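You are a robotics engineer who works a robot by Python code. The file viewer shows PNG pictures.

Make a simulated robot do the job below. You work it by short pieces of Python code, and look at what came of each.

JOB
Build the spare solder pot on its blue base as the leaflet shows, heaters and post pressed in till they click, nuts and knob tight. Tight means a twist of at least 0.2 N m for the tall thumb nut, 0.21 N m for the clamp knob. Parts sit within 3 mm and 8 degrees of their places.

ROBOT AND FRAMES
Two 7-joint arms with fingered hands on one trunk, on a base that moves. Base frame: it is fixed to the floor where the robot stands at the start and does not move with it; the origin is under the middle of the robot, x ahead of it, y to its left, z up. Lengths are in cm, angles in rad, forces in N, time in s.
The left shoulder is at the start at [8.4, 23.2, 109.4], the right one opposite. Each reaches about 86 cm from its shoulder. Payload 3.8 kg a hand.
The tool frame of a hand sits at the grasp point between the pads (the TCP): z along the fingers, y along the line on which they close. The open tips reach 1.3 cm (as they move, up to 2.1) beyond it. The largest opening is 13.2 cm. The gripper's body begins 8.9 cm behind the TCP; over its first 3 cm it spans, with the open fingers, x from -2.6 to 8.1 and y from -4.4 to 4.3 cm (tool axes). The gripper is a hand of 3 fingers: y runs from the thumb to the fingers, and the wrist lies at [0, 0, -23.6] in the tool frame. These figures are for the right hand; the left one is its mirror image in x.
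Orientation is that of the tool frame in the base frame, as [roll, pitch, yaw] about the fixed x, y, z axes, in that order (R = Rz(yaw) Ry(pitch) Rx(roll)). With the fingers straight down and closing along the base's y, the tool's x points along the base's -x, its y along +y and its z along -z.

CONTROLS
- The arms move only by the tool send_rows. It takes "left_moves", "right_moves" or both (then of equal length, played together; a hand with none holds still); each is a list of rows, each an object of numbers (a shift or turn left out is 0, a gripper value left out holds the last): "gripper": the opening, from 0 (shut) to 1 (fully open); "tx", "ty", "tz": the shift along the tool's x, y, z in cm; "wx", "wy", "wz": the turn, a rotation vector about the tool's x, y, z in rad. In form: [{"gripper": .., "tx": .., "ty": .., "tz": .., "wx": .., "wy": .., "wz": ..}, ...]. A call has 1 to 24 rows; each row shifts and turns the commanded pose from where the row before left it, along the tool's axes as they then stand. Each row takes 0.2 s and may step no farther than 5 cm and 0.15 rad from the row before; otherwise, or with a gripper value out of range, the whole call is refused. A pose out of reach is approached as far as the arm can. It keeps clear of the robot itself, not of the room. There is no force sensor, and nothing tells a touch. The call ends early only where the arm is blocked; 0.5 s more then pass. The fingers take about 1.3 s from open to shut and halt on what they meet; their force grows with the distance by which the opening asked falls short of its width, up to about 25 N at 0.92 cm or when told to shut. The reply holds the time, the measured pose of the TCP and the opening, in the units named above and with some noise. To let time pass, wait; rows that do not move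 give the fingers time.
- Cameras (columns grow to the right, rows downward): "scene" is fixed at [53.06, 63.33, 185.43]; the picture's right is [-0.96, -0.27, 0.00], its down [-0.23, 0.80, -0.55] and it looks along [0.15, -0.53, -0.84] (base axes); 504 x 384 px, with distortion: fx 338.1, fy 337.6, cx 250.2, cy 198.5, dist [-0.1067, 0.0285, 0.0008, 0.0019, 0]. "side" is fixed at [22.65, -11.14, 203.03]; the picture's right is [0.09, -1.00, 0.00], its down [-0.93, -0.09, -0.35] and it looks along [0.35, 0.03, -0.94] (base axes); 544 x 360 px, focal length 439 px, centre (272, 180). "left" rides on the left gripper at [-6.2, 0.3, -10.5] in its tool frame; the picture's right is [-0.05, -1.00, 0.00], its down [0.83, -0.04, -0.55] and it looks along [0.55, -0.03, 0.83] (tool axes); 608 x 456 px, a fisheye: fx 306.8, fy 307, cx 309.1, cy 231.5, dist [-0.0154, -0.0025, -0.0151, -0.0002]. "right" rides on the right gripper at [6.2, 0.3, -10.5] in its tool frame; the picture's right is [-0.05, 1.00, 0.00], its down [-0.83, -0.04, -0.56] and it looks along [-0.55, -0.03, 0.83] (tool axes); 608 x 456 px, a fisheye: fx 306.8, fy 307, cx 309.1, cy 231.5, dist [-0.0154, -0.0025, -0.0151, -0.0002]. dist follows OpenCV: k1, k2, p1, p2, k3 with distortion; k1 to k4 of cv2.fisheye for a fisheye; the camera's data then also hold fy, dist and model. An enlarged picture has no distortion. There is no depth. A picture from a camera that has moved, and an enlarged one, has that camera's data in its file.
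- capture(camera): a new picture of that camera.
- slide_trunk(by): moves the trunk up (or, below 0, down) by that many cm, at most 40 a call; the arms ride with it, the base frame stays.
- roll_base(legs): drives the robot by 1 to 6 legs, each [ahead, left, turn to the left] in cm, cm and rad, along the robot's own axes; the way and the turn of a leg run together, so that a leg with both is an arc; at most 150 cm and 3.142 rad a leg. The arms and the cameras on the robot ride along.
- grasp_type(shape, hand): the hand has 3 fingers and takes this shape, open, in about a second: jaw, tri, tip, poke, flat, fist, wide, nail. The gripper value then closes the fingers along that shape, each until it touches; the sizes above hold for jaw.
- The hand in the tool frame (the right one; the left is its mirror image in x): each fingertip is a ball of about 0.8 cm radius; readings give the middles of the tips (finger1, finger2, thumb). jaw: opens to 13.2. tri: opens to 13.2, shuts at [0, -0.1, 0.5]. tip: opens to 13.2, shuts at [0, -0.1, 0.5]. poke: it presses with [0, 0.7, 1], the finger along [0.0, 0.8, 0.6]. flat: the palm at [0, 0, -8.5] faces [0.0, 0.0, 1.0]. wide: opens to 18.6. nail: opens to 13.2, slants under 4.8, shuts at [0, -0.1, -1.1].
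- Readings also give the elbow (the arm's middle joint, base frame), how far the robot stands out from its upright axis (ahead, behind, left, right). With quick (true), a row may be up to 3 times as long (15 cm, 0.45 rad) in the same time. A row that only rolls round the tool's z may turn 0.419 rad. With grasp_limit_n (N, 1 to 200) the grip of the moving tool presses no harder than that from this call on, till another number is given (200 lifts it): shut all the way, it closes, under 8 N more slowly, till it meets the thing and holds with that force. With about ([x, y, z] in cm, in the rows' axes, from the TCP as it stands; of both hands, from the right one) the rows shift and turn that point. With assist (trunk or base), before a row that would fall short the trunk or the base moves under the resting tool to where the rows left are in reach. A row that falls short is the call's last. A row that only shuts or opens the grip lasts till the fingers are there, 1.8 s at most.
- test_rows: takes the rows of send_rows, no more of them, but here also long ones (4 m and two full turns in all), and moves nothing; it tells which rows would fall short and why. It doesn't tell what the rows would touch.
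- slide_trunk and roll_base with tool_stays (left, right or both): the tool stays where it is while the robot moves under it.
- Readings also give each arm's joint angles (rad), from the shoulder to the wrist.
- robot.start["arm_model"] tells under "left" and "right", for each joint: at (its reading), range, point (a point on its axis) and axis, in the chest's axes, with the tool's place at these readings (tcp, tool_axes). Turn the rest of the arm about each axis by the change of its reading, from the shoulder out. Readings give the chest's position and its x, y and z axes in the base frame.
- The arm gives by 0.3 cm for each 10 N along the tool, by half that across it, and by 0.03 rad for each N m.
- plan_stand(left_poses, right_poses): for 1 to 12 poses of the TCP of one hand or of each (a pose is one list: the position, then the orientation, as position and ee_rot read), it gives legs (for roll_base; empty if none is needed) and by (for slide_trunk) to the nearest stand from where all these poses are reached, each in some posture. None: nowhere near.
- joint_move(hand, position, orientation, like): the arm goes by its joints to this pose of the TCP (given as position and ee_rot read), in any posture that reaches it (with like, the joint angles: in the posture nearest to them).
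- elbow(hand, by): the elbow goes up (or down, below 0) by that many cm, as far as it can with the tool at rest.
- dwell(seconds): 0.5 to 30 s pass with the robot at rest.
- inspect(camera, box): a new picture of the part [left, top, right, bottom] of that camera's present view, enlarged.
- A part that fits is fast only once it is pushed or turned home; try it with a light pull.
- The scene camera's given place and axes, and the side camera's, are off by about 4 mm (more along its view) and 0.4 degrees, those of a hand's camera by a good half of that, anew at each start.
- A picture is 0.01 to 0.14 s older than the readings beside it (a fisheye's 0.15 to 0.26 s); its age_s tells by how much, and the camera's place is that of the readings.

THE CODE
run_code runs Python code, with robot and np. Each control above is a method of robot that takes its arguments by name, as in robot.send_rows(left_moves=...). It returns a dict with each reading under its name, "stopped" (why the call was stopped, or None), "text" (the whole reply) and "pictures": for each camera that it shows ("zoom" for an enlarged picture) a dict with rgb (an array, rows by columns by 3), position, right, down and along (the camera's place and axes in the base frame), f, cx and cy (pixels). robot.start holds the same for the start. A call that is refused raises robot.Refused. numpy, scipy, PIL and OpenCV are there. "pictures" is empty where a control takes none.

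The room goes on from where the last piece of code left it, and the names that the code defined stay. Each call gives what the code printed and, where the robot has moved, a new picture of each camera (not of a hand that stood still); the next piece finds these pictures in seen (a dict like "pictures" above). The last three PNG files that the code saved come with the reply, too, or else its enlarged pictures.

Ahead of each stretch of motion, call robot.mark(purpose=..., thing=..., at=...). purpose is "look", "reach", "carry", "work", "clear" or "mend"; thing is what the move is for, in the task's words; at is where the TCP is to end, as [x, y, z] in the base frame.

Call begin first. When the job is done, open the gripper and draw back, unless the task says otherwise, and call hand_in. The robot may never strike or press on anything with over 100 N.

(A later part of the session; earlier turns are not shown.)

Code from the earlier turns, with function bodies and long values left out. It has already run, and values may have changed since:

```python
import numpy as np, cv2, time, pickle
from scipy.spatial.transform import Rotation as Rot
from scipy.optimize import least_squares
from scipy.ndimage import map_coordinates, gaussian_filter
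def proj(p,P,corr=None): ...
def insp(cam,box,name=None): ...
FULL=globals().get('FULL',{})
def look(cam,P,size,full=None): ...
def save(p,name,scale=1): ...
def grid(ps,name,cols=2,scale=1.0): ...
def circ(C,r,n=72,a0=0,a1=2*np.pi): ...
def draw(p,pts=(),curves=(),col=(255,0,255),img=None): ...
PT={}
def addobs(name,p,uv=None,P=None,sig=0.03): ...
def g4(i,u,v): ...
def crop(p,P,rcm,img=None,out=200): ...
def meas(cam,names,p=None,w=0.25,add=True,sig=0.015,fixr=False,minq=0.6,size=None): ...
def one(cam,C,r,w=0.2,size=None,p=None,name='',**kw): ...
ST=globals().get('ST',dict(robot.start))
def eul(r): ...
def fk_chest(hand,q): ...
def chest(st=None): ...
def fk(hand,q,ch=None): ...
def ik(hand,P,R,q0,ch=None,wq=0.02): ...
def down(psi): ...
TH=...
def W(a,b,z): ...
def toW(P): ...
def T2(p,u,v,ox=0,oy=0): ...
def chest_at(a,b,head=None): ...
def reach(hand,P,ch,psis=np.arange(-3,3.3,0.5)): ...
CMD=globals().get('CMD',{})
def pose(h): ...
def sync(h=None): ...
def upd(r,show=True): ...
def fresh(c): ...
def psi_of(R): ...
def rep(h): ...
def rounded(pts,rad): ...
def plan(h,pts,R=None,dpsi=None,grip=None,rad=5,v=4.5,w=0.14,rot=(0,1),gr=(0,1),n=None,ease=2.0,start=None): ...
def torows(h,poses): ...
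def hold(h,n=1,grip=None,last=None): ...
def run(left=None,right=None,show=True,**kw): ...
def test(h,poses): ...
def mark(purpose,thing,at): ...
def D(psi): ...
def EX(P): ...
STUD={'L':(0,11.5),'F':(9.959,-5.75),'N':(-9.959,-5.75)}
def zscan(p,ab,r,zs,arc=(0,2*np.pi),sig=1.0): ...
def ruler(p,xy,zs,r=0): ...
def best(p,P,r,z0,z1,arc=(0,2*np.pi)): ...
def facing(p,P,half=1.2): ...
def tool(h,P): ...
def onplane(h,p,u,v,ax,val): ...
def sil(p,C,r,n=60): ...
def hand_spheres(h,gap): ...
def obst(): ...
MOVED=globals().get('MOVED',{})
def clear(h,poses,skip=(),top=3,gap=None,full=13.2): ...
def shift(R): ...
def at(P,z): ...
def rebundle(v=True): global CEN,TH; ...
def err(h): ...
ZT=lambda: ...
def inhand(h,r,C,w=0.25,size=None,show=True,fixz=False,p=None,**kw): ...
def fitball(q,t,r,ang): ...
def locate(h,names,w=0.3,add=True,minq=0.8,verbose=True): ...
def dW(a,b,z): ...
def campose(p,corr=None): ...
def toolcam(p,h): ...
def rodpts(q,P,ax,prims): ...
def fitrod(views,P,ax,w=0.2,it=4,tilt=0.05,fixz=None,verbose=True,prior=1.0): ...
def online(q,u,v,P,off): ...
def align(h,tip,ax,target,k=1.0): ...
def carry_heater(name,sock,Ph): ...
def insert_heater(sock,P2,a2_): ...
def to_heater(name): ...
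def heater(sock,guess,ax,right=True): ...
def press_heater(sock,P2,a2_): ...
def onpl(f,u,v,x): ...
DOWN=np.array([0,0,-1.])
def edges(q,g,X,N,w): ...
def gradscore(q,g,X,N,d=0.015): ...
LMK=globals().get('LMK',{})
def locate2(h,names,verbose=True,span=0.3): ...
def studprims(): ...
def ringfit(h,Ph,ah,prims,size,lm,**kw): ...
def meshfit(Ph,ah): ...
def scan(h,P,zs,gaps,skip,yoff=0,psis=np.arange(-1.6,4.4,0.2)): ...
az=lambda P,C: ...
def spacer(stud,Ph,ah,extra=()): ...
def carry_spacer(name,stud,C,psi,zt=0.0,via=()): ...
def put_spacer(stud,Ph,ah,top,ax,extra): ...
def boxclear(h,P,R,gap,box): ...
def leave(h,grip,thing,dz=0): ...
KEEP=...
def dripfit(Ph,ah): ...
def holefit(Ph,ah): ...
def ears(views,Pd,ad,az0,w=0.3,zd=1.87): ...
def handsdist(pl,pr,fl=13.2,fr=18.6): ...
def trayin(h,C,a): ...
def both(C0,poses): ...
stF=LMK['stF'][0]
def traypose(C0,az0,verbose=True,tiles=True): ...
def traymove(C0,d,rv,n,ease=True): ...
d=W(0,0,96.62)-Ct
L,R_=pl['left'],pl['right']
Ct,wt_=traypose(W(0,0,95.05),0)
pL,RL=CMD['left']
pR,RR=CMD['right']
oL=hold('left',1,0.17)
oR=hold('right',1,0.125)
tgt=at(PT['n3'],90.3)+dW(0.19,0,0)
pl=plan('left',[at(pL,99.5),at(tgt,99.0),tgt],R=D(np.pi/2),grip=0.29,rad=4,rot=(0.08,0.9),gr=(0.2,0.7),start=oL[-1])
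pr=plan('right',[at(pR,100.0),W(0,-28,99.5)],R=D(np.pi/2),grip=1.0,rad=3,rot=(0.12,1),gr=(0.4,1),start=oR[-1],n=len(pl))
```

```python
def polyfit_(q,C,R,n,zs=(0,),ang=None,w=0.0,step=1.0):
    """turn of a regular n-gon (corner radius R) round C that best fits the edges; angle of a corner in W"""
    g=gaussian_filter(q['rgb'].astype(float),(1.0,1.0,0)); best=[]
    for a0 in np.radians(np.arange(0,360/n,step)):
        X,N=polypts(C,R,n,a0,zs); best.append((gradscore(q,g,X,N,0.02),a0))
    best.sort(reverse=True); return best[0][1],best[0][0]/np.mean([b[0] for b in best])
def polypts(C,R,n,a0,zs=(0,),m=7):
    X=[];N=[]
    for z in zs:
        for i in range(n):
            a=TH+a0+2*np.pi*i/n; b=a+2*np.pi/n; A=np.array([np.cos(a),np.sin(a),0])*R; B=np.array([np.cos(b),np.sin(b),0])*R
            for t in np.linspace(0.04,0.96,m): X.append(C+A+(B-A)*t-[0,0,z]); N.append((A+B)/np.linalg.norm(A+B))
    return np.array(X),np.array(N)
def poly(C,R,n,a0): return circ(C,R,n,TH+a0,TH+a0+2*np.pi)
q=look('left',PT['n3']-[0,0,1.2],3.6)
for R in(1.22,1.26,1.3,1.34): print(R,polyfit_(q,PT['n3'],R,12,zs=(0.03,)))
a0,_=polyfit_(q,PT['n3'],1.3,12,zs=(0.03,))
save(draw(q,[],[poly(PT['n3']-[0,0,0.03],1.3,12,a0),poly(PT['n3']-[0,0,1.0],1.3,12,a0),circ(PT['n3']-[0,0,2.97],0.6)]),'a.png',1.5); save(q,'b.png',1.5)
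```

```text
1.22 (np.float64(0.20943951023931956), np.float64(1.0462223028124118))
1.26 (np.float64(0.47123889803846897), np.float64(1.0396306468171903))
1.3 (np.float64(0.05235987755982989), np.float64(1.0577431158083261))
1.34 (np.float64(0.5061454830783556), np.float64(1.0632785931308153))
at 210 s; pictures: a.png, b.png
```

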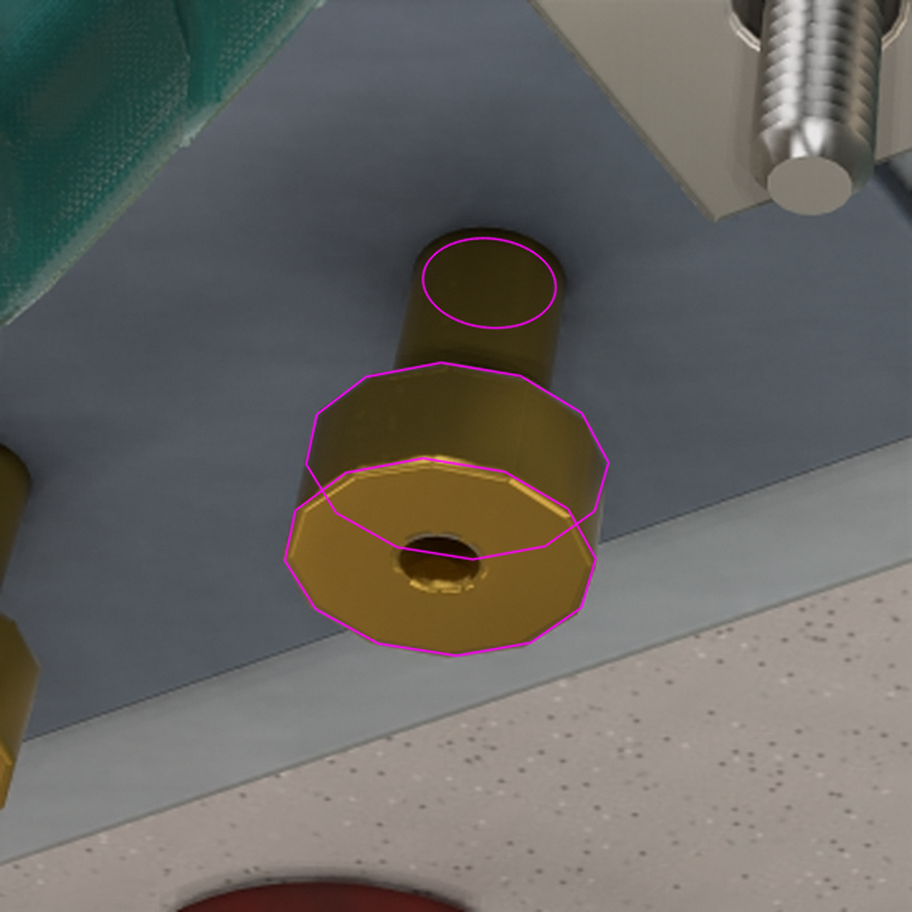

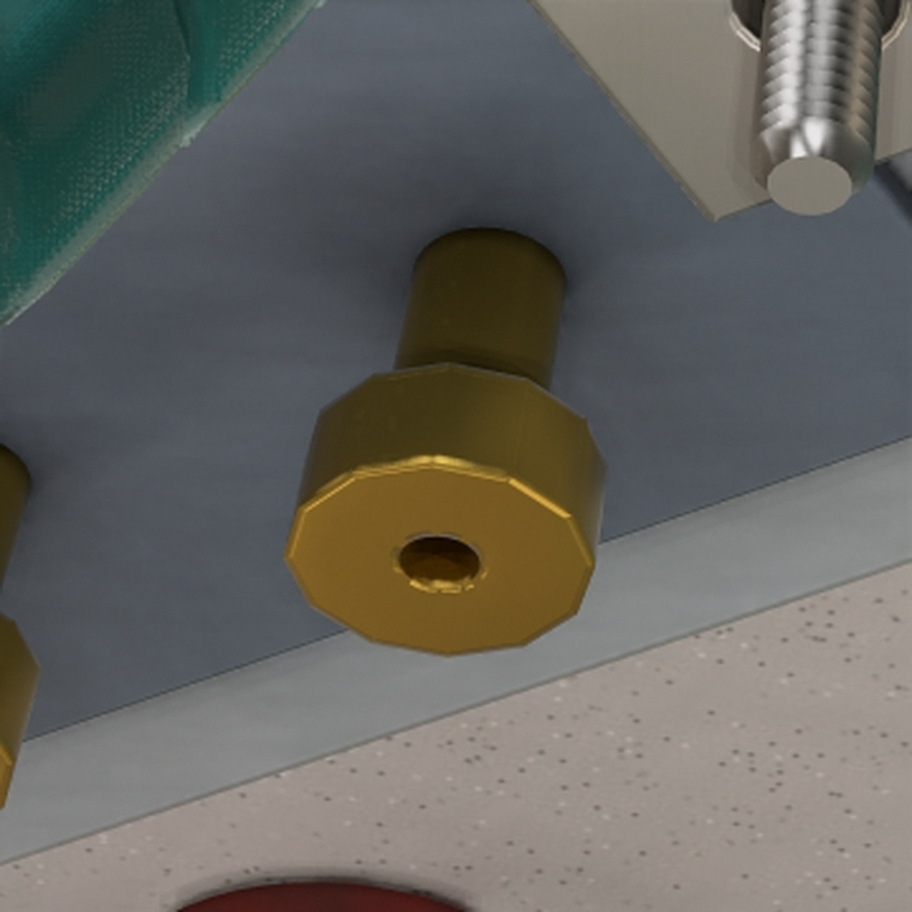

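```python
psi=np.radians(105); Rn=D(psi)
tgt=at(PT['n3'],90.0)-0.19*Rn[:,1]+dW(0.05,0.15,0)
pl=plan('left',[at(pL,99.5),at(tgt,99.0),tgt],R=Rn,grip=0.29,rad=4,rot=(0.08,0.95),gr=(0.2,0.7),start=oL[-1])
pr=plan('right',[at(pR,100.0),W(0,-28,99.5)],R=D(np.pi/2),grip=1.0,rad=3,rot=(0.12,1),gr=(0.4,1),start=oR[-1],n=len(pl))
print(len(pl),clear('left',pl[2:]),clear('right',pr[2:],full=18.6))
mark('clear','drip tray',pL)
run(left=oL,right=oR,show=False)
mark('reach','tall thumb nut',tgt)
run(left=pl+[pl[-1]]*2,right=pr+[pr[-1]]*2)
```

```text
22 [('drip', (1.33, 0)), ('n3', (1.81, 19)), ('mesh', (3.68, 0))] [('drip', (1.02, 0)), ('mesh', (3.37, 0)), ('s3', (3.59, 0))]
left W[-8.75 20.56 90.03] psi 1.829 tilt [-0.0026 -0.002 ] gap 3.76 | meas-cmd W[-0.01 -0.34  0.03] rot [-0.002   0.0026 -0.0037] | q [ 2.23  1.46 -1.55  2.5  -1.32  1.36  1.73] t 215.9
right W[  0.01 -27.89  99.35] psi 1.568 tilt [ 0.0006 -0.0002] gap 18.57 | meas-cmd W[ 0.01  0.11 -0.15] rot [-0.0002 -0.0006 -0.0029] | q [ 1.84  1.64 -0.94  2.08  1.94 -1.78 -2.19] t 215.9
at 216 s; pictures: scene, right, left, side
```

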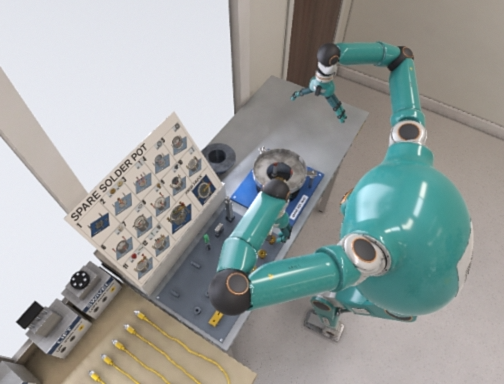

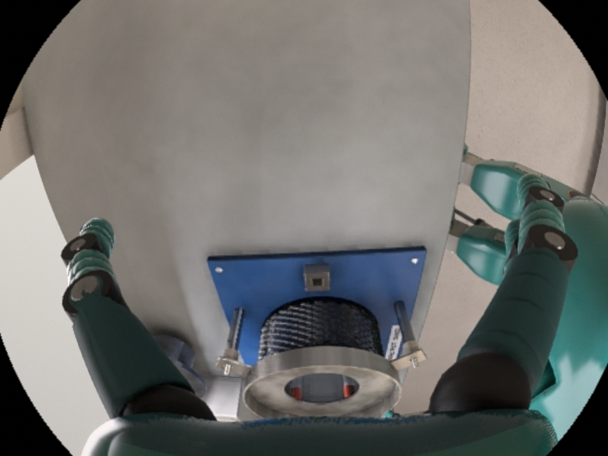

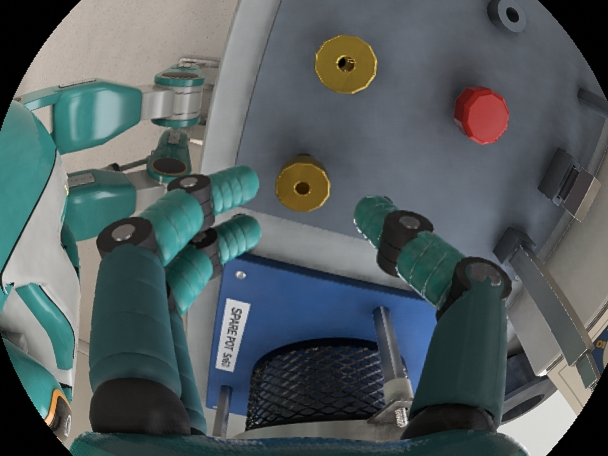

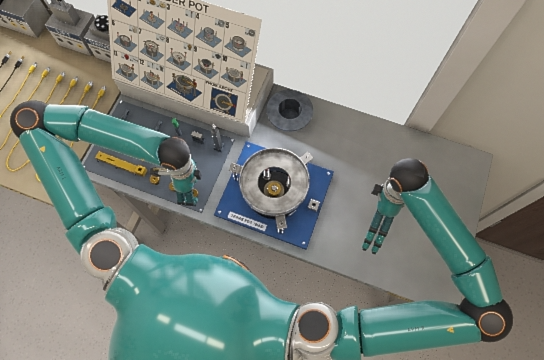

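```python
fresh('left'); fresh('right')
def nutprims(full=True):
    return [('circ',1.28,0.04,0,355,48),('circ',0.33,0.02,0,355,16)]
for n in ('n1','n2','n3'): LMK[n]=(PT[n],nutprims(),4,0.5)
pt,Rt=locate2('left',['n3','n2','bNL','stLb']); t1=locate2.tiles
print('nut in tool',(Rt.T@(PT['n3']-pt)).round(3))
for n in('n3','n2'):
    q=look('left',PT[n],3.6); print(n,[(R,np.round(polyfit_(q,PT[n],R,12,zs=(0.03,)),3)) for R in(1.28,1.3,1.32)])
KEEP['knob2']=look('left',PT['knob']-[0,0,.8],5); KEEP['post3']=look('left',W(7.5,20.3,92),17); KEEP['post3top']=look('left',W(7.5,20.3,97),7); KEEP['post3bot']=look('left',W(7.5,20.3,85.5),6); KEEP['skim2']=look('left',W(7.5,26.6,87),8)
grid(t1+[KEEP[k] for k in('knob2','post3','post3top','post3bot','skim2')],'a.png',3,0.8)
z=insp('side',[100,0,270,120]); save(z,'b.png',2)
tips=insp('left',[170,150,290,270]); tips2=insp('left',[330,170,450,290]); grid([tips,tips2],'c.png',2,1.2)
```

```text
locate left  n3 51/64 n2 50/64 bNL 24/30 stLb 44/74 shift [ 0.105  0.082 -0.122  0.001 -0.001 -0.001] true-cmd [-0.078 -0.188 -0.228]
nut in tool [-0.035  0.148  2.519]
n3 [(1.28, array([0.052, 1.069])), (1.3, array([0.  , 1.19])), (1.32, array([0.506, 1.154]))]
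n2 [(1.28, array([0.471, 1.057])), (1.3, array([0.   , 1.196])), (1.32, array([0.   , 1.171]))]
at 216 s; pictures: a.png, b.png, c.png
```

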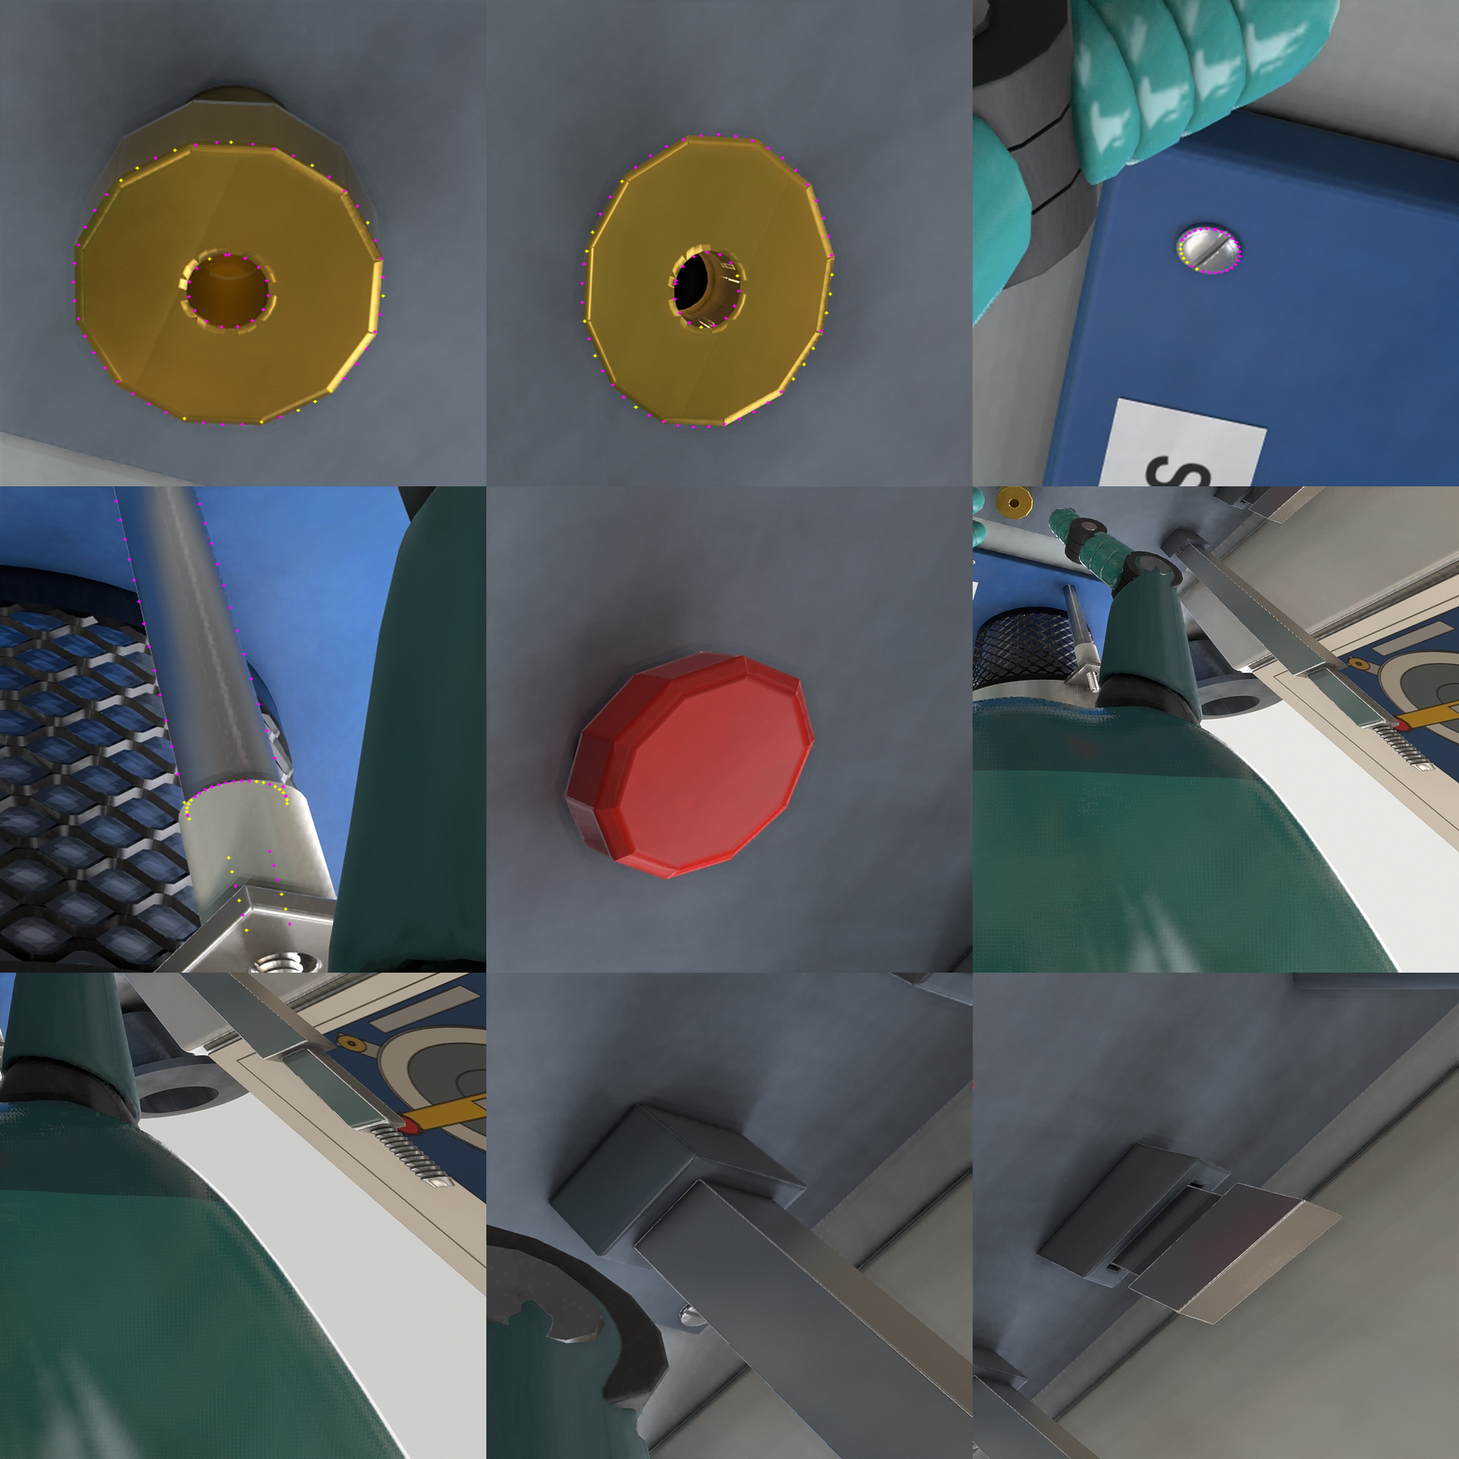

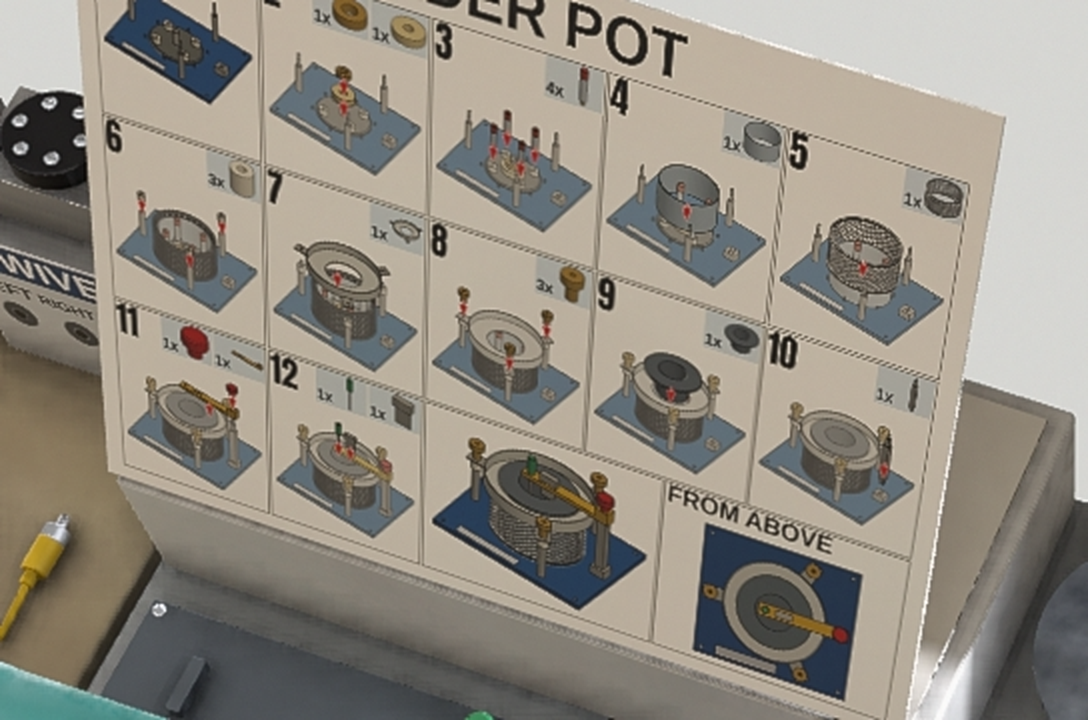

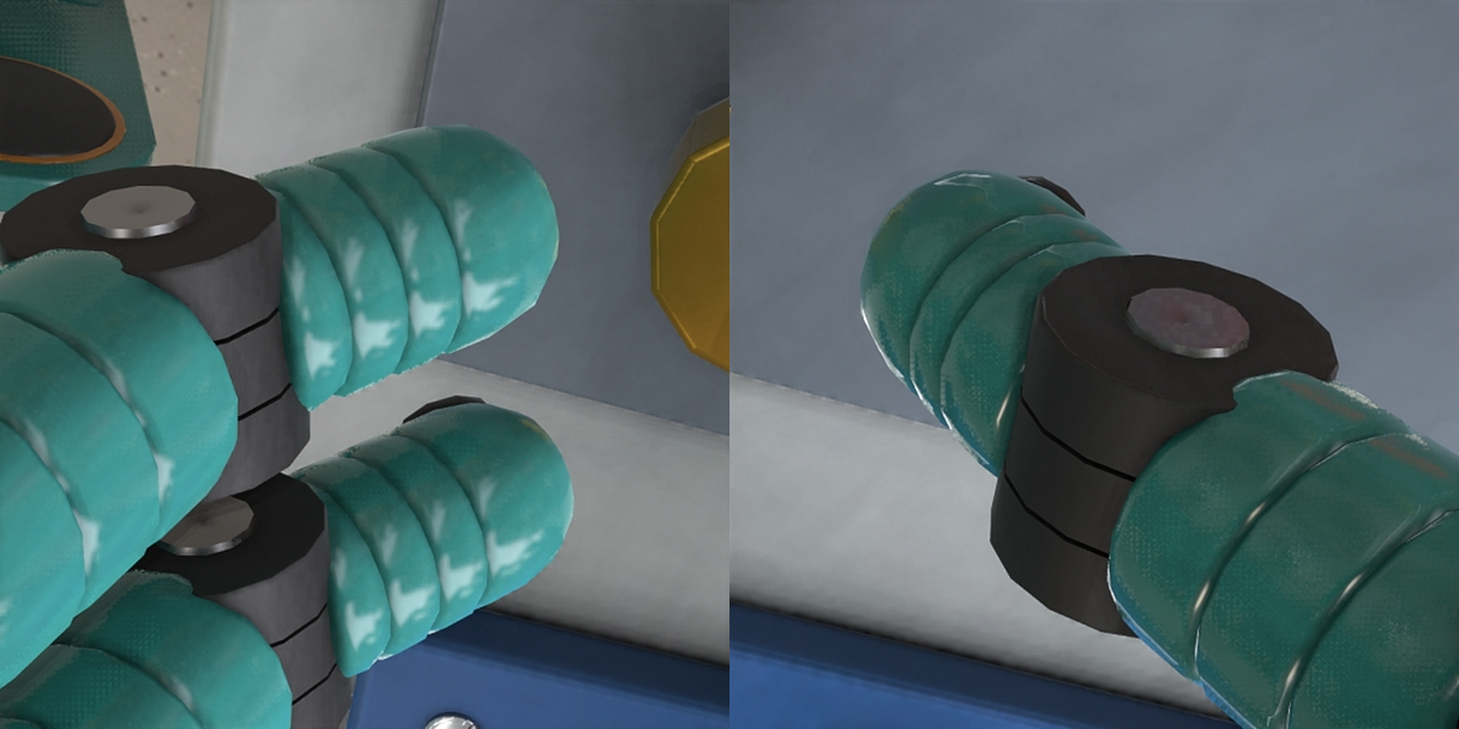

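```python
def gripat(h,Ptool,want,n=4):
    p,R=CMD[h]; return p+R@(np.array(Ptool)-np.array(want))
tg=gripat('left',Rt.T@(PT['n3']-pt),[0,0.187,0.05])
pl=plan('left',[tg],n=4)
mark('reach','tall thumb nut',tg)
run(left=pl+[pl[-1]],show=False)
run(left=hold('left',1,0),grasp_limit_n=12)
def tips(h):
    p,R=pose(h); return [(R.T@(np.array(t)-p)).round(2).tolist() for t in ST[h+'_fingertips']] if h+'_fingertips' in ST else [k for k in ST if k.startswith(h)]
print(tips('left'))
NP=[('circ',1.28,0.04,0,355,48),('circ',0.33,0.02,0,355,16),('line',0.68,2.7,2.95,4),('circ',0.68,2.98,-75,75,16),('circ',1.28,1.0,-70,70,16)]
def nutin(h,P0=(0,0.187,0.05),pr=None,verbose=True):
    f=toolcam(fresh(h),h); P0=np.array(P0,float)
    q=toolcam(look(h,P0+[0,0,1],4.4,full=f),h) if False else None
    uv=proj(f,P0+[0,0,1.0]); z=insp(h,[round(uv[0]-55),round(uv[1]-55),round(uv[0]+55),round(uv[1]+55)])
    # the enlarged picture's axes in the tool frame
    F=FULL[h]; Rf=np.array([F['right'],F['down'],F['along']],float).T; Rz=np.array([z['right'],z['down'],z['along']],float).T
    Rt_=np.array([f['right'],f['down'],f['along']],float).T@Rf.T@Rz
    q=dict(z); q['true']=None; q['position']=f['position']; q['right'],q['down'],q['along']=Rt_.T
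    P,ax=fitrod([(q,pr or NP)],P0,[0,0,1],w=0.15,verbose=verbose); nutin.q=q
    if verbose: print('nut in tool',P.round(3),'axis',ax.round(3))
    return P,ax
Pn,an=nutin('left'); save(fitrod.imgs[0],'a.png',1.3)
```

```text
left W[-8.85 20.7  87.47] psi 1.829 tilt [-0.0026 -0.002 ] gap 1.56 | meas-cmd W[-0.14 -0.24 -0.06] rot [-0.002   0.0026 -0.0037] | q [ 1.92  1.43 -1.27  2.51 -1.41  1.46  1.78] t 218.5
[[13.61, 61.24, 87.15], [13.64, 58.83, 87.05], [16.95, 60.0, 87.27]]
rod: good 52/104 rms 0.013 sd [0.01  0.003 0.018 0.002 0.002]
nut in tool [0.171 0.027 0.537] axis [0.06  0.051 0.997]
at 219 s; pictures: scene, left, side, a.png
```

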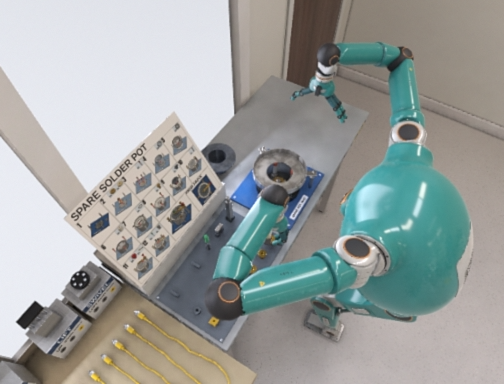

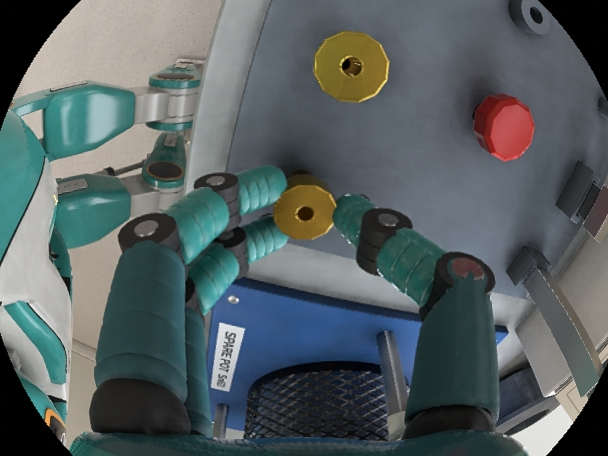

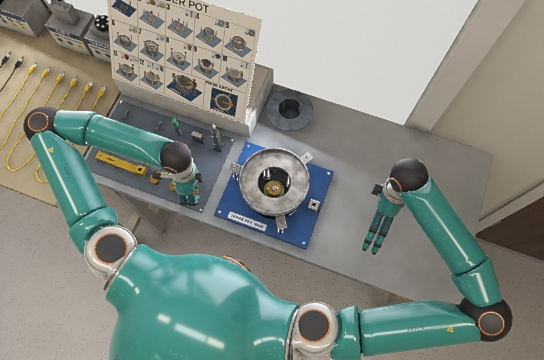

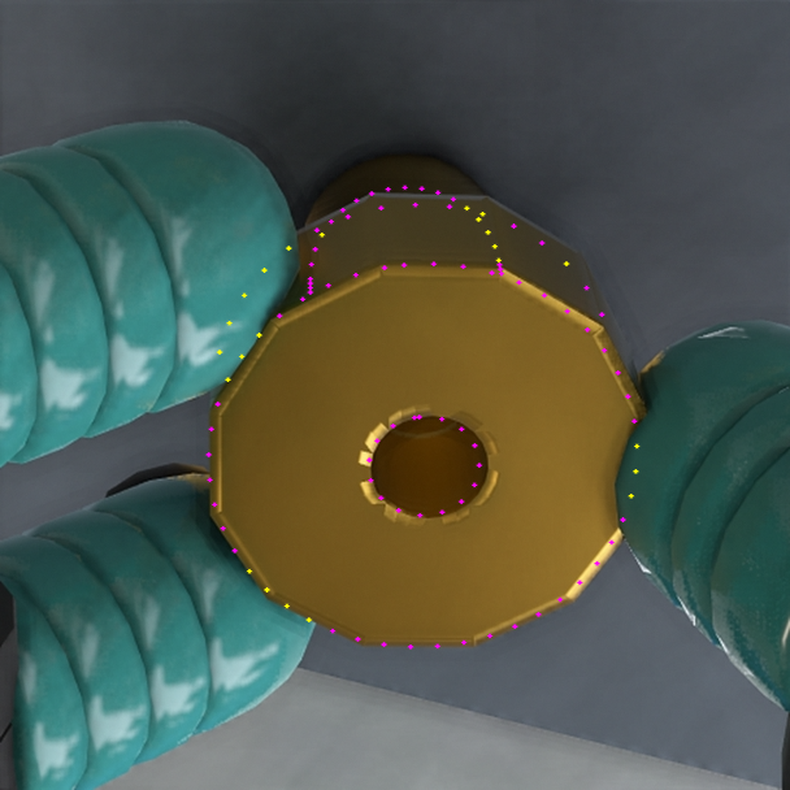

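```python
print(ST['left_fingertips'])
def toolzoom(h,P,half):
    F=FULL.get(h) or fresh(h); f=toolcam(F,h); uv=proj(f,np.array(P,float)); z=insp(h,[round(uv[0]-half),round(uv[1]-half),round(uv[0]+half),round(uv[1]+half)])
    Rf=np.array([F['right'],F['down'],F['along']],float).T; Rz=np.array([z['right'],z['down'],z['along']],float).T
    Rt_=np.array([f['right'],f['down'],f['along']],float).T@Rf.T@Rz
    q=dict(z); q['true']=None; q['position']=f['position']; q['right'],q['down'],q['along']=Rt_.T; return q
def fitmodel(qs,model,x0,prior,ws=(0.15,0.1,0.06,0.05),verbose=True,tol=0.025):
    """model(x,q)->(points, outward normals); edge fit over the pictures qs"""
    G=[gaussian_filter(q['rgb'].astype(float),(0.9,0.9,0)) for q in qs]; x0=np.array(x0,float); x=x0.copy(); prior=np.array(prior,float)
    for w in ws:
        E=[edges(q,g,*model(x,q),w) for q,g in zip(qs,G)]; WT=np.concatenate([e[2] for e in E])
        def raw(x): return np.concatenate([((proj(q,model(x,q)[0])-e)*n).sum(1) for q,(e,n,wt) in zip(qs,E)])
        def res(x):
            r=raw(x)/max(0.008,w/6); return np.r_[np.sign(r)*np.sqrt(np.log1p(r*r))*WT,(x-x0)/prior]
        S=least_squares(res,x,x_scale=prior); x=S.x
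    rr=raw(x); good=(np.abs(rr)<tol)&(WT>0.3); k=0; fitmodel.imgs=[]
    for q in qs:
        X,_=model(x,q); im=q['rgb'].copy()
        for (a,b),gd in zip(np.clip(proj(q,X),-1e4,1e4),good[k:k+len(X)]): cv2.circle(im,(int((a-.5)*16),int((b-.5)*16)),20,(255,0,255) if gd else(255,255,0),-1,cv2.LINE_AA,4)
        k+=len(X); fitmodel.imgs.append(im)
    fitmodel.sd=np.sqrt(np.diag(np.linalg.inv(S.jac.T@S.jac))); fitmodel.good=good.mean()
    if verbose: print('fit good %d/%d'%(good.sum(),len(good)),'x',x.round(3),'sd',fitmodel.sd.round(3))
    return x
def ngon(R,n,z,m=5,sel=None):
    X=[];N=[]
    for i in range(n):
        if sel is not None and i not in sel: continue
        a=2*np.pi*(i-.5)/n; b=a+2*np.pi/n; A=np.array([np.cos(a),np.sin(a),0])*R; B=np.array([np.cos(b),np.sin(b),0])*R
        for t in np.linspace(0.1,0.9,m): X.append(A+(B-A)*t+[0,0,z]); N.append((A+B)/np.linalg.norm(A+B))
    return np.array(X),np.array(N)
def nutmodel(x,q):
    """tool frame of the left hand; flat 0 faces +x when x[5]=0"""
    k=int(round(x[5]/(np.pi/6)))
    X1,N1=ngon(1.3,12,0.04); X2,N2=ngon(1.3,12,0.98,sel=[(i-nutmodel.k)%12 for i in(5,6,7)])
    a=np.radians(np.linspace(130,230,14))-nutmodel.k*np.pi/6; N3=np.c_[np.cos(a),np.sin(a),0*a]; X3=N3*0.68+[0,0,2.96]
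    R=Rot.from_rotvec([x[3],x[4],0]).as_matrix()@Rot.from_rotvec([0,0,x[5]]).as_matrix()
    return x[:3]+np.vstack([X1,X2,X3])@R.T,np.vstack([N1,N2,N3])@R.T
nutmodel.k=0
fresh('left'); q=toolzoom('left',[0,0.1,1.0],55)
x=fitmodel([q],nutmodel,[0,0.05,0.15,0,0,0],[.5,.5,.5,.1,.1,.2]); save(fitmodel.imgs[0],'a.png',1.3)
pt,Rt=locate2('left',['n2','bNL','stLb']); print('n3 by map in tool',(Rt.T@(PT['n3']-pt)).round(3))
```

```text
[[-1.21, 1.56, 0.51], [1.2, 1.5, 0.6], [0.0, -1.8, 0.39]]
fit good 65/89 x [-0.085  0.007  0.088 -0.092 -0.014  0.041] sd [0.007 0.002 0.014 0.003 0.002 0.007]
locate left  n2 34/64 bNL 21/30 stLb 13/74 shift [-0. -0.  0. -0.  0. -0.] true-cmd [-0.018 -0.234 -0.171]
n3 by map in tool [-0.054  0.238  0.108]
at 219 s; pictures: a.png
```

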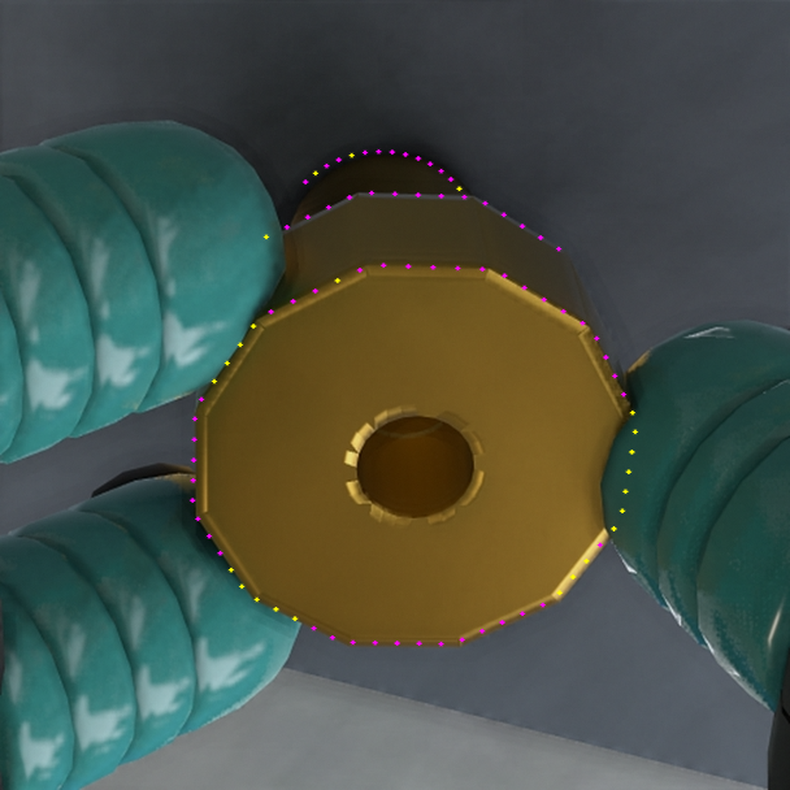

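```python
def j7at(h,P,R):
    q,e=ik(h,P,R,np.array(ST[h+'_joint angles'])); return q.round(2),round(e,3)
for k in 'FNL': print(k,j7at('left',at(LMK['st'+k][0],97.5),D(2.0)))
MOVED['n3']=None
p0=CMD['left'][0]; psi=3.0
tg=at(stF,98.3)+dW(0.05,0.17,0)
pl=plan('left',[at(p0,101),at(tg,101),tg],R=D(psi),rad=[5,2.7],rot=(0.1,0.95))
print(len(pl),clear('left',pl,skip=('n3',),gap=2)); r=test('left',pl)
print(handsdist(pl,[(*CMD['right'],1.0)]*len(pl)))
```

```text
F (array([ 2.28,  0.47, -1.31,  1.21, -1.33,  1.68,  1.68]), 0.0)
N (array([ 2.34,  0.54, -1.22,  1.92, -1.21,  1.59,  2.34]), 0.0)
L (array([ 2.17,  1.08, -1.23,  2.02, -1.23,  1.65,  1.89]), 0.0)
13 [('drip', (2.39, 12)), ('stF', (3.18, 12)), ('n2', (3.33, 0))]
left 13 rows: every row is in reach
left fingertips at the last pose, as now bent (base frame): [[69.7, -16.9, 97.9], [71.9, -17.8, 97.8], [72.1, -14.3, 98.0]]
15.4
at 219 s; pictures: scene, side
```

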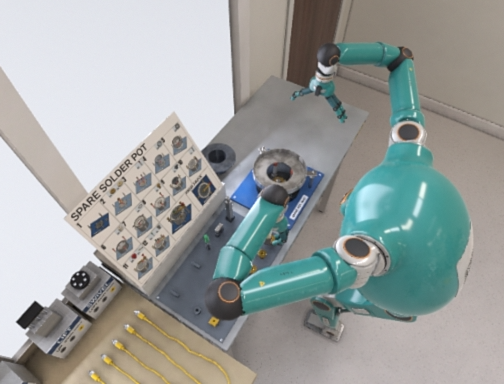

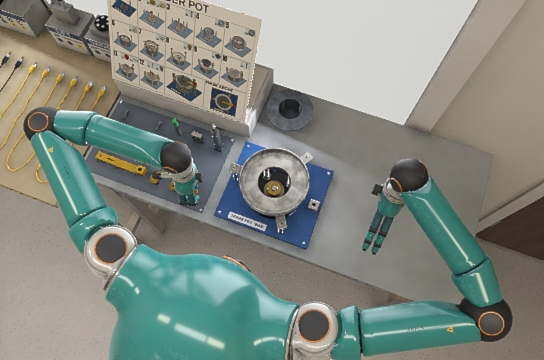

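```python
mark('carry','tall thumb nut',tg-[0,0,1])
run(left=pl+[pl[-1]]*3)
fresh('left'); q=toolzoom('left',[0,0.1,1.0],55)
xn=fitmodel([q],nutmodel,[-0.05,0.02,0.1,-0.05,0,0.03],[.5,.5,.5,.1,.1,.2]); im=fitmodel.imgs[0]
LMK['trayS']=(W(0,0,95.05),[('circ',9.0,0,0,355,90),('circ',9.25,0,0,355,90),('circ',4.5,1.87,0,355,60)],16,1)
for k in 'LFN': LMK['ear'+k]=(LMK['st'+k][0],[('line',0.29,0.2,0.9,8),('circ',0.2,0,100,260,8),('circ',0.42,1.06,-110,110,20)],3.6,0.8)
z=look('left',stF-[0,0,0.5],5); zr=look('right',stF+[0,0,1.5],9)
grid([im,draw(z,[stF],[circ(stF,0.2),circ(at(stF,93.15),0.41)]),zr],'a.png',3,0.8); print(ST['left_fingertips'])
```

```text
left W[10.   -5.85 98.51] psi 2.999 tilt [ 0.0054 -0.0052] gap 1.65 | meas-cmd W[-0.01 -0.27  0.21] rot [-0.0052 -0.0054 -0.0011] | q [ 2.35  0.48 -1.4   1.2  -1.25  1.64  2.66] t 221.8
fit good 62/89 x [-0.043  0.074 -0.047  0.008 -0.02   0.105] sd [0.006 0.002 0.011 0.002 0.001 0.006]
[[-1.19, 1.46, 0.52], [1.16, 1.43, 0.5], [0.03, -1.7, 0.38]]
at 222 s; pictures: scene, left, side, a.png
```

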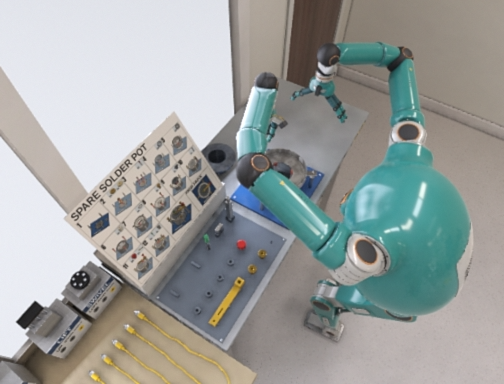

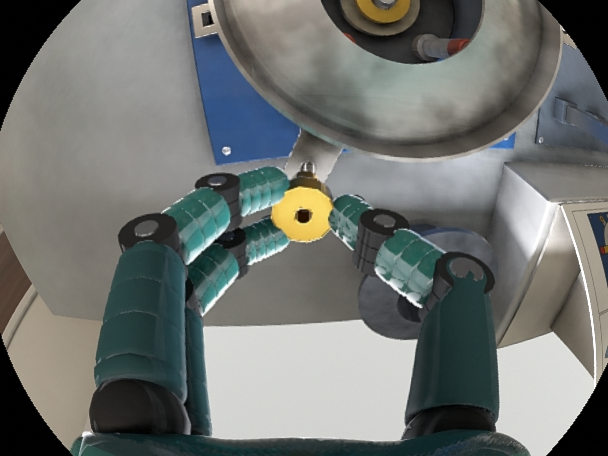

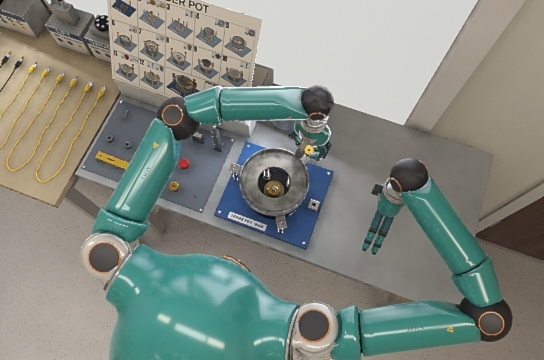

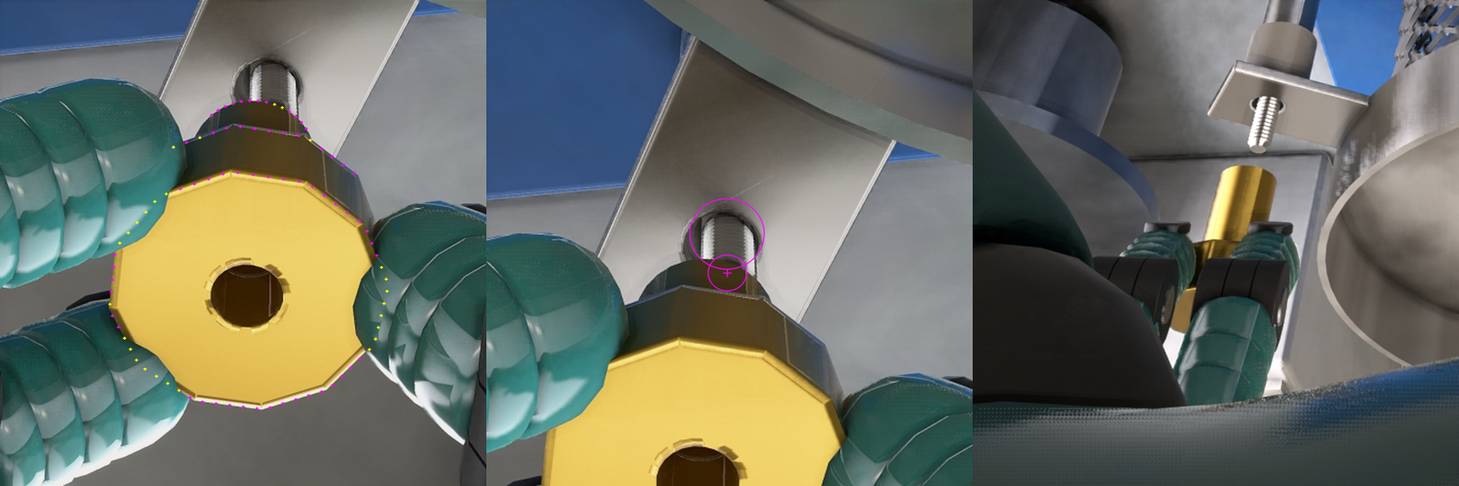

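```python
fresh('right')
for k in 'LFN': LMK['sp'+k]=(at(LMK['st'+k][0],92.85),[('line',0.9,0.9,1.5,6),('circ',0.9,1.6,-70,70,20),('line',0.7,2.2,7.5,14),('circ',0.7,7.97,-70,70,14)],9,4)
ptR,RtR=locate2('right',['earF','earN','spF','spN','bFR','bNR']); t2=locate2.tiles
ptL,RtL=locate2('left',['trayS','bFR','earF','Hs4']); t1=locate2.tiles
grid(t1+t2,'a.png',4,0.6)
zr=look('right',stF+[0,0,2.2],6); save(zr,'b.png',1.6)
```

```text
locate right  earF 29/44 earN 27/44 spF 65/74 spN 72/74 bFR 22/30 bNR 14/30 shift [ 0.032  0.022 -0.042 -0.001 -0.001 -0.   ] true-cmd [-0.106  0.158 -0.037]
  out of view trayS
  out of view Hs4
locate left  bFR 28/30 earF 23/44 shift [-0.056  0.024 -0.102  0.    -0.     0.   ] true-cmd [-0.07  -0.341  0.034]
at 222 s; pictures: a.png, b.png
```

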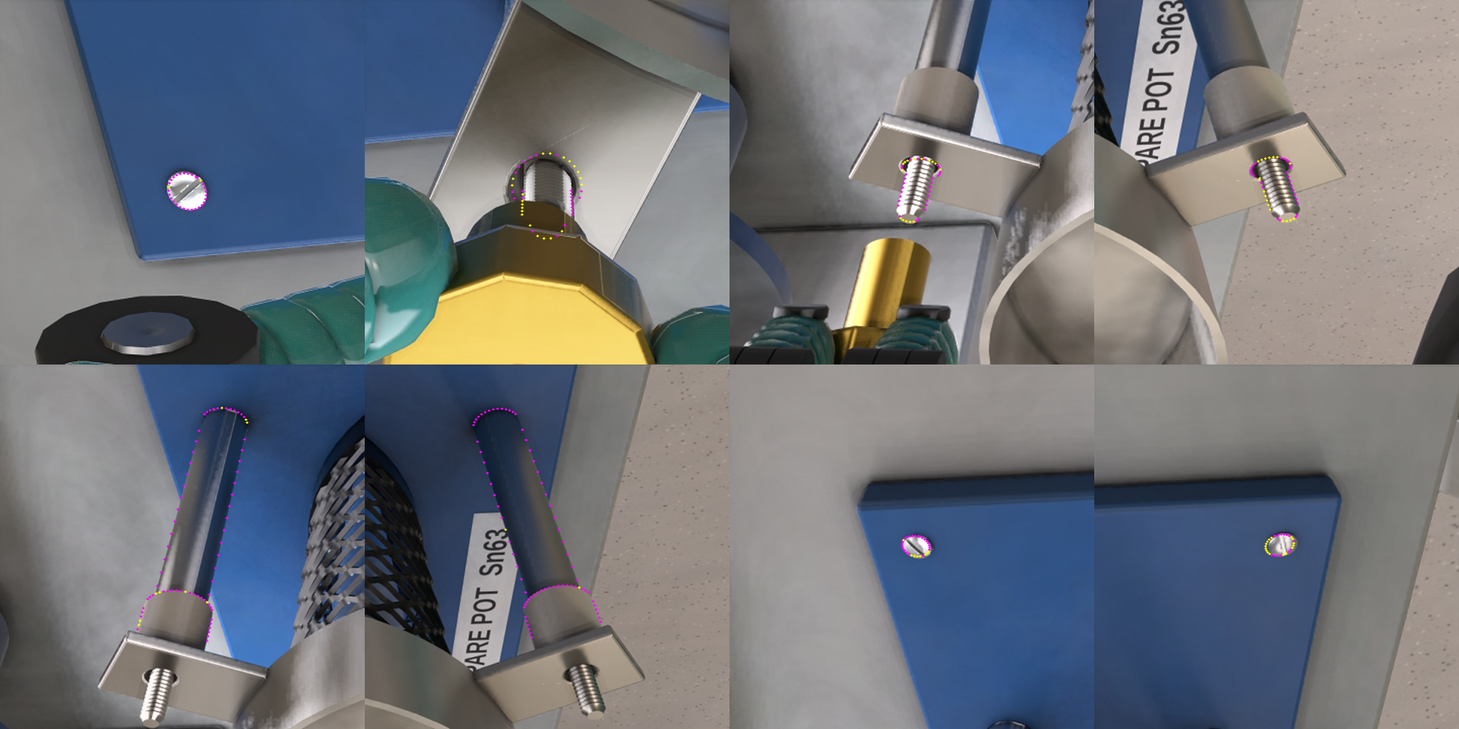

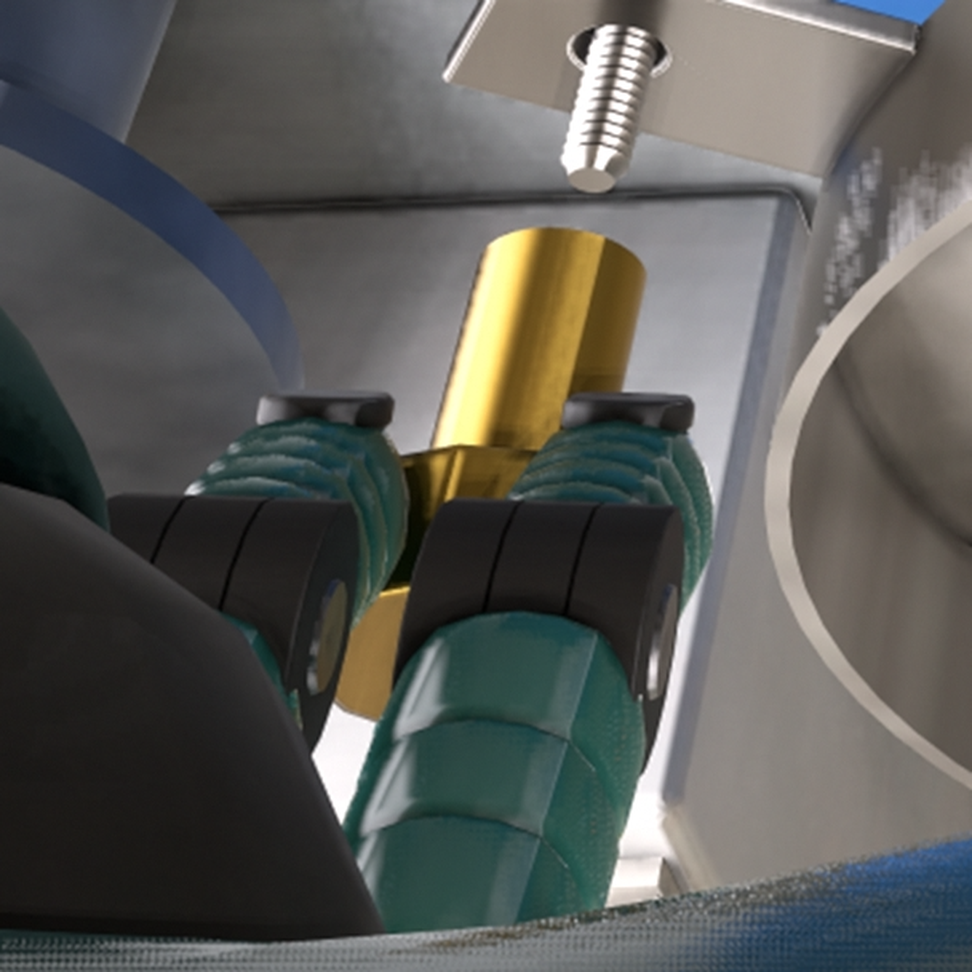

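```python
def setrue(h,keep=None):
    f=fresh(h); return f
def nutworld(k,top,spin,tilt=(0,0),show=True,useleft=True,studlen=(0.25,0.95),stem=(1.9,2.9),ws=(0.2,0.12,0.08,0.05)):
    """nut pose against stud k; top: guess of the nut's top centre, spin: direction of a flat's normal in the base frame"""
    S=LMK['st'+k][0]; top=np.array(top,float); mid=(top+at(S,93.15))/2
    qs=[look('right',mid-[0,0,0.7],6)]
    if useleft: qs.append(look('left',top-[0,0,1.7],5.2))
    oL=campose(qs[-1])[0]; azc=np.arctan2(*(oL-top)[[1,0]])
    near=[i for i in range(12) if abs((spin+i*np.pi/6-azc+np.pi)%(2*np.pi)-np.pi)<0.8]
    def model(x,q):
        T=top+x[:3]; up=np.array([x[3],x[4],1.]); up/=np.linalg.norm(up); Xs=[];Ns=[]
        def add(X,N): Xs.append(X); Ns.append(N)
        if q['cam']=='right':
            add(*rodpts(q,T,-up,[('line',0.68,stem[0],stem[1],12),('circ',0.68,2.98,-75,75,24)]))
            if studlen: add(*rodpts(q,S,DOWN,[('line',0.29,studlen[0],studlen[1],8)]))
            add(*rodpts(q,at(S,92.85),DOWN,[('line',0.9,1.0,1.5,4),('circ',0.9,1.6,-70,70,12)]))
            d=x[6:9]
        else:
            R=Rot.from_rotvec(np.cross([0,0,1],up)).as_matrix()@Rot.from_euler('z',spin+x[5]).as_matrix()
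            for X,N in(ngon(1.3,12,-0.04),ngon(1.3,12,-0.98,sel=near)): add(T+X@R.T,N@R.T)
            add(*rodpts(q,T,-up,[('circ',0.68,2.98,-50,50,14)]))
            if studlen: add(*rodpts(q,S,DOWN,[('line',0.29,0.65,1.0,8)]))
            d=x[9:12]
        return np.vstack(Xs)-d,np.vstack(Ns)
    x=fitmodel(qs,model,[0,0,0,tilt[0],tilt[1],0]+[0]*6,[.5,.5,.5,.05,.05,.2]+[.04]*3+[.1]*3,ws=ws,verbose=False)
    T=top+x[:3]; up=np.array([x[3],x[4],1.]); up/=np.linalg.norm(up); B=T-2.98*up
    print('good %.2f nut bottom - stud tip W%s top W%s tilt %s spin %.3f cam shifts %s sd %s'%(fitmodel.good,(toW(B)-toW(S)).round(3),(toW(T)-toW(S)).round(3),x[3:5].round(3),spin+x[5],x[6:].round(2),fitmodel.sd[:3].round(3)))
    if show: grid(fitmodel.imgs,'a.png',2,1.2)
    return T,up,spin+x[5]
top=ptL+RtL@xn[:3]; fx=RtL@Rot.from_rotvec([0,0,xn[5]]).as_matrix()[:,0]
T,up,sp=nutworld('F',top,np.arctan2(fx[1],fx[0]))
print('in tool',(RtL.T@(T-ptL)).round(3))
```

```text
good 0.74 nut bottom - stud tip W[-0.063 -0.219  1.085] top W[-0.028 -0.251  4.064] tilt [ 0.008 -0.014] spin -0.541 cam shifts [-0.02 -0.01  0.01  0.03 -0.02 -0.09] sd [0.006 0.004 0.035]
in tool [0.003 0.08  0.055]
at 222 s; pictures: a.png
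```

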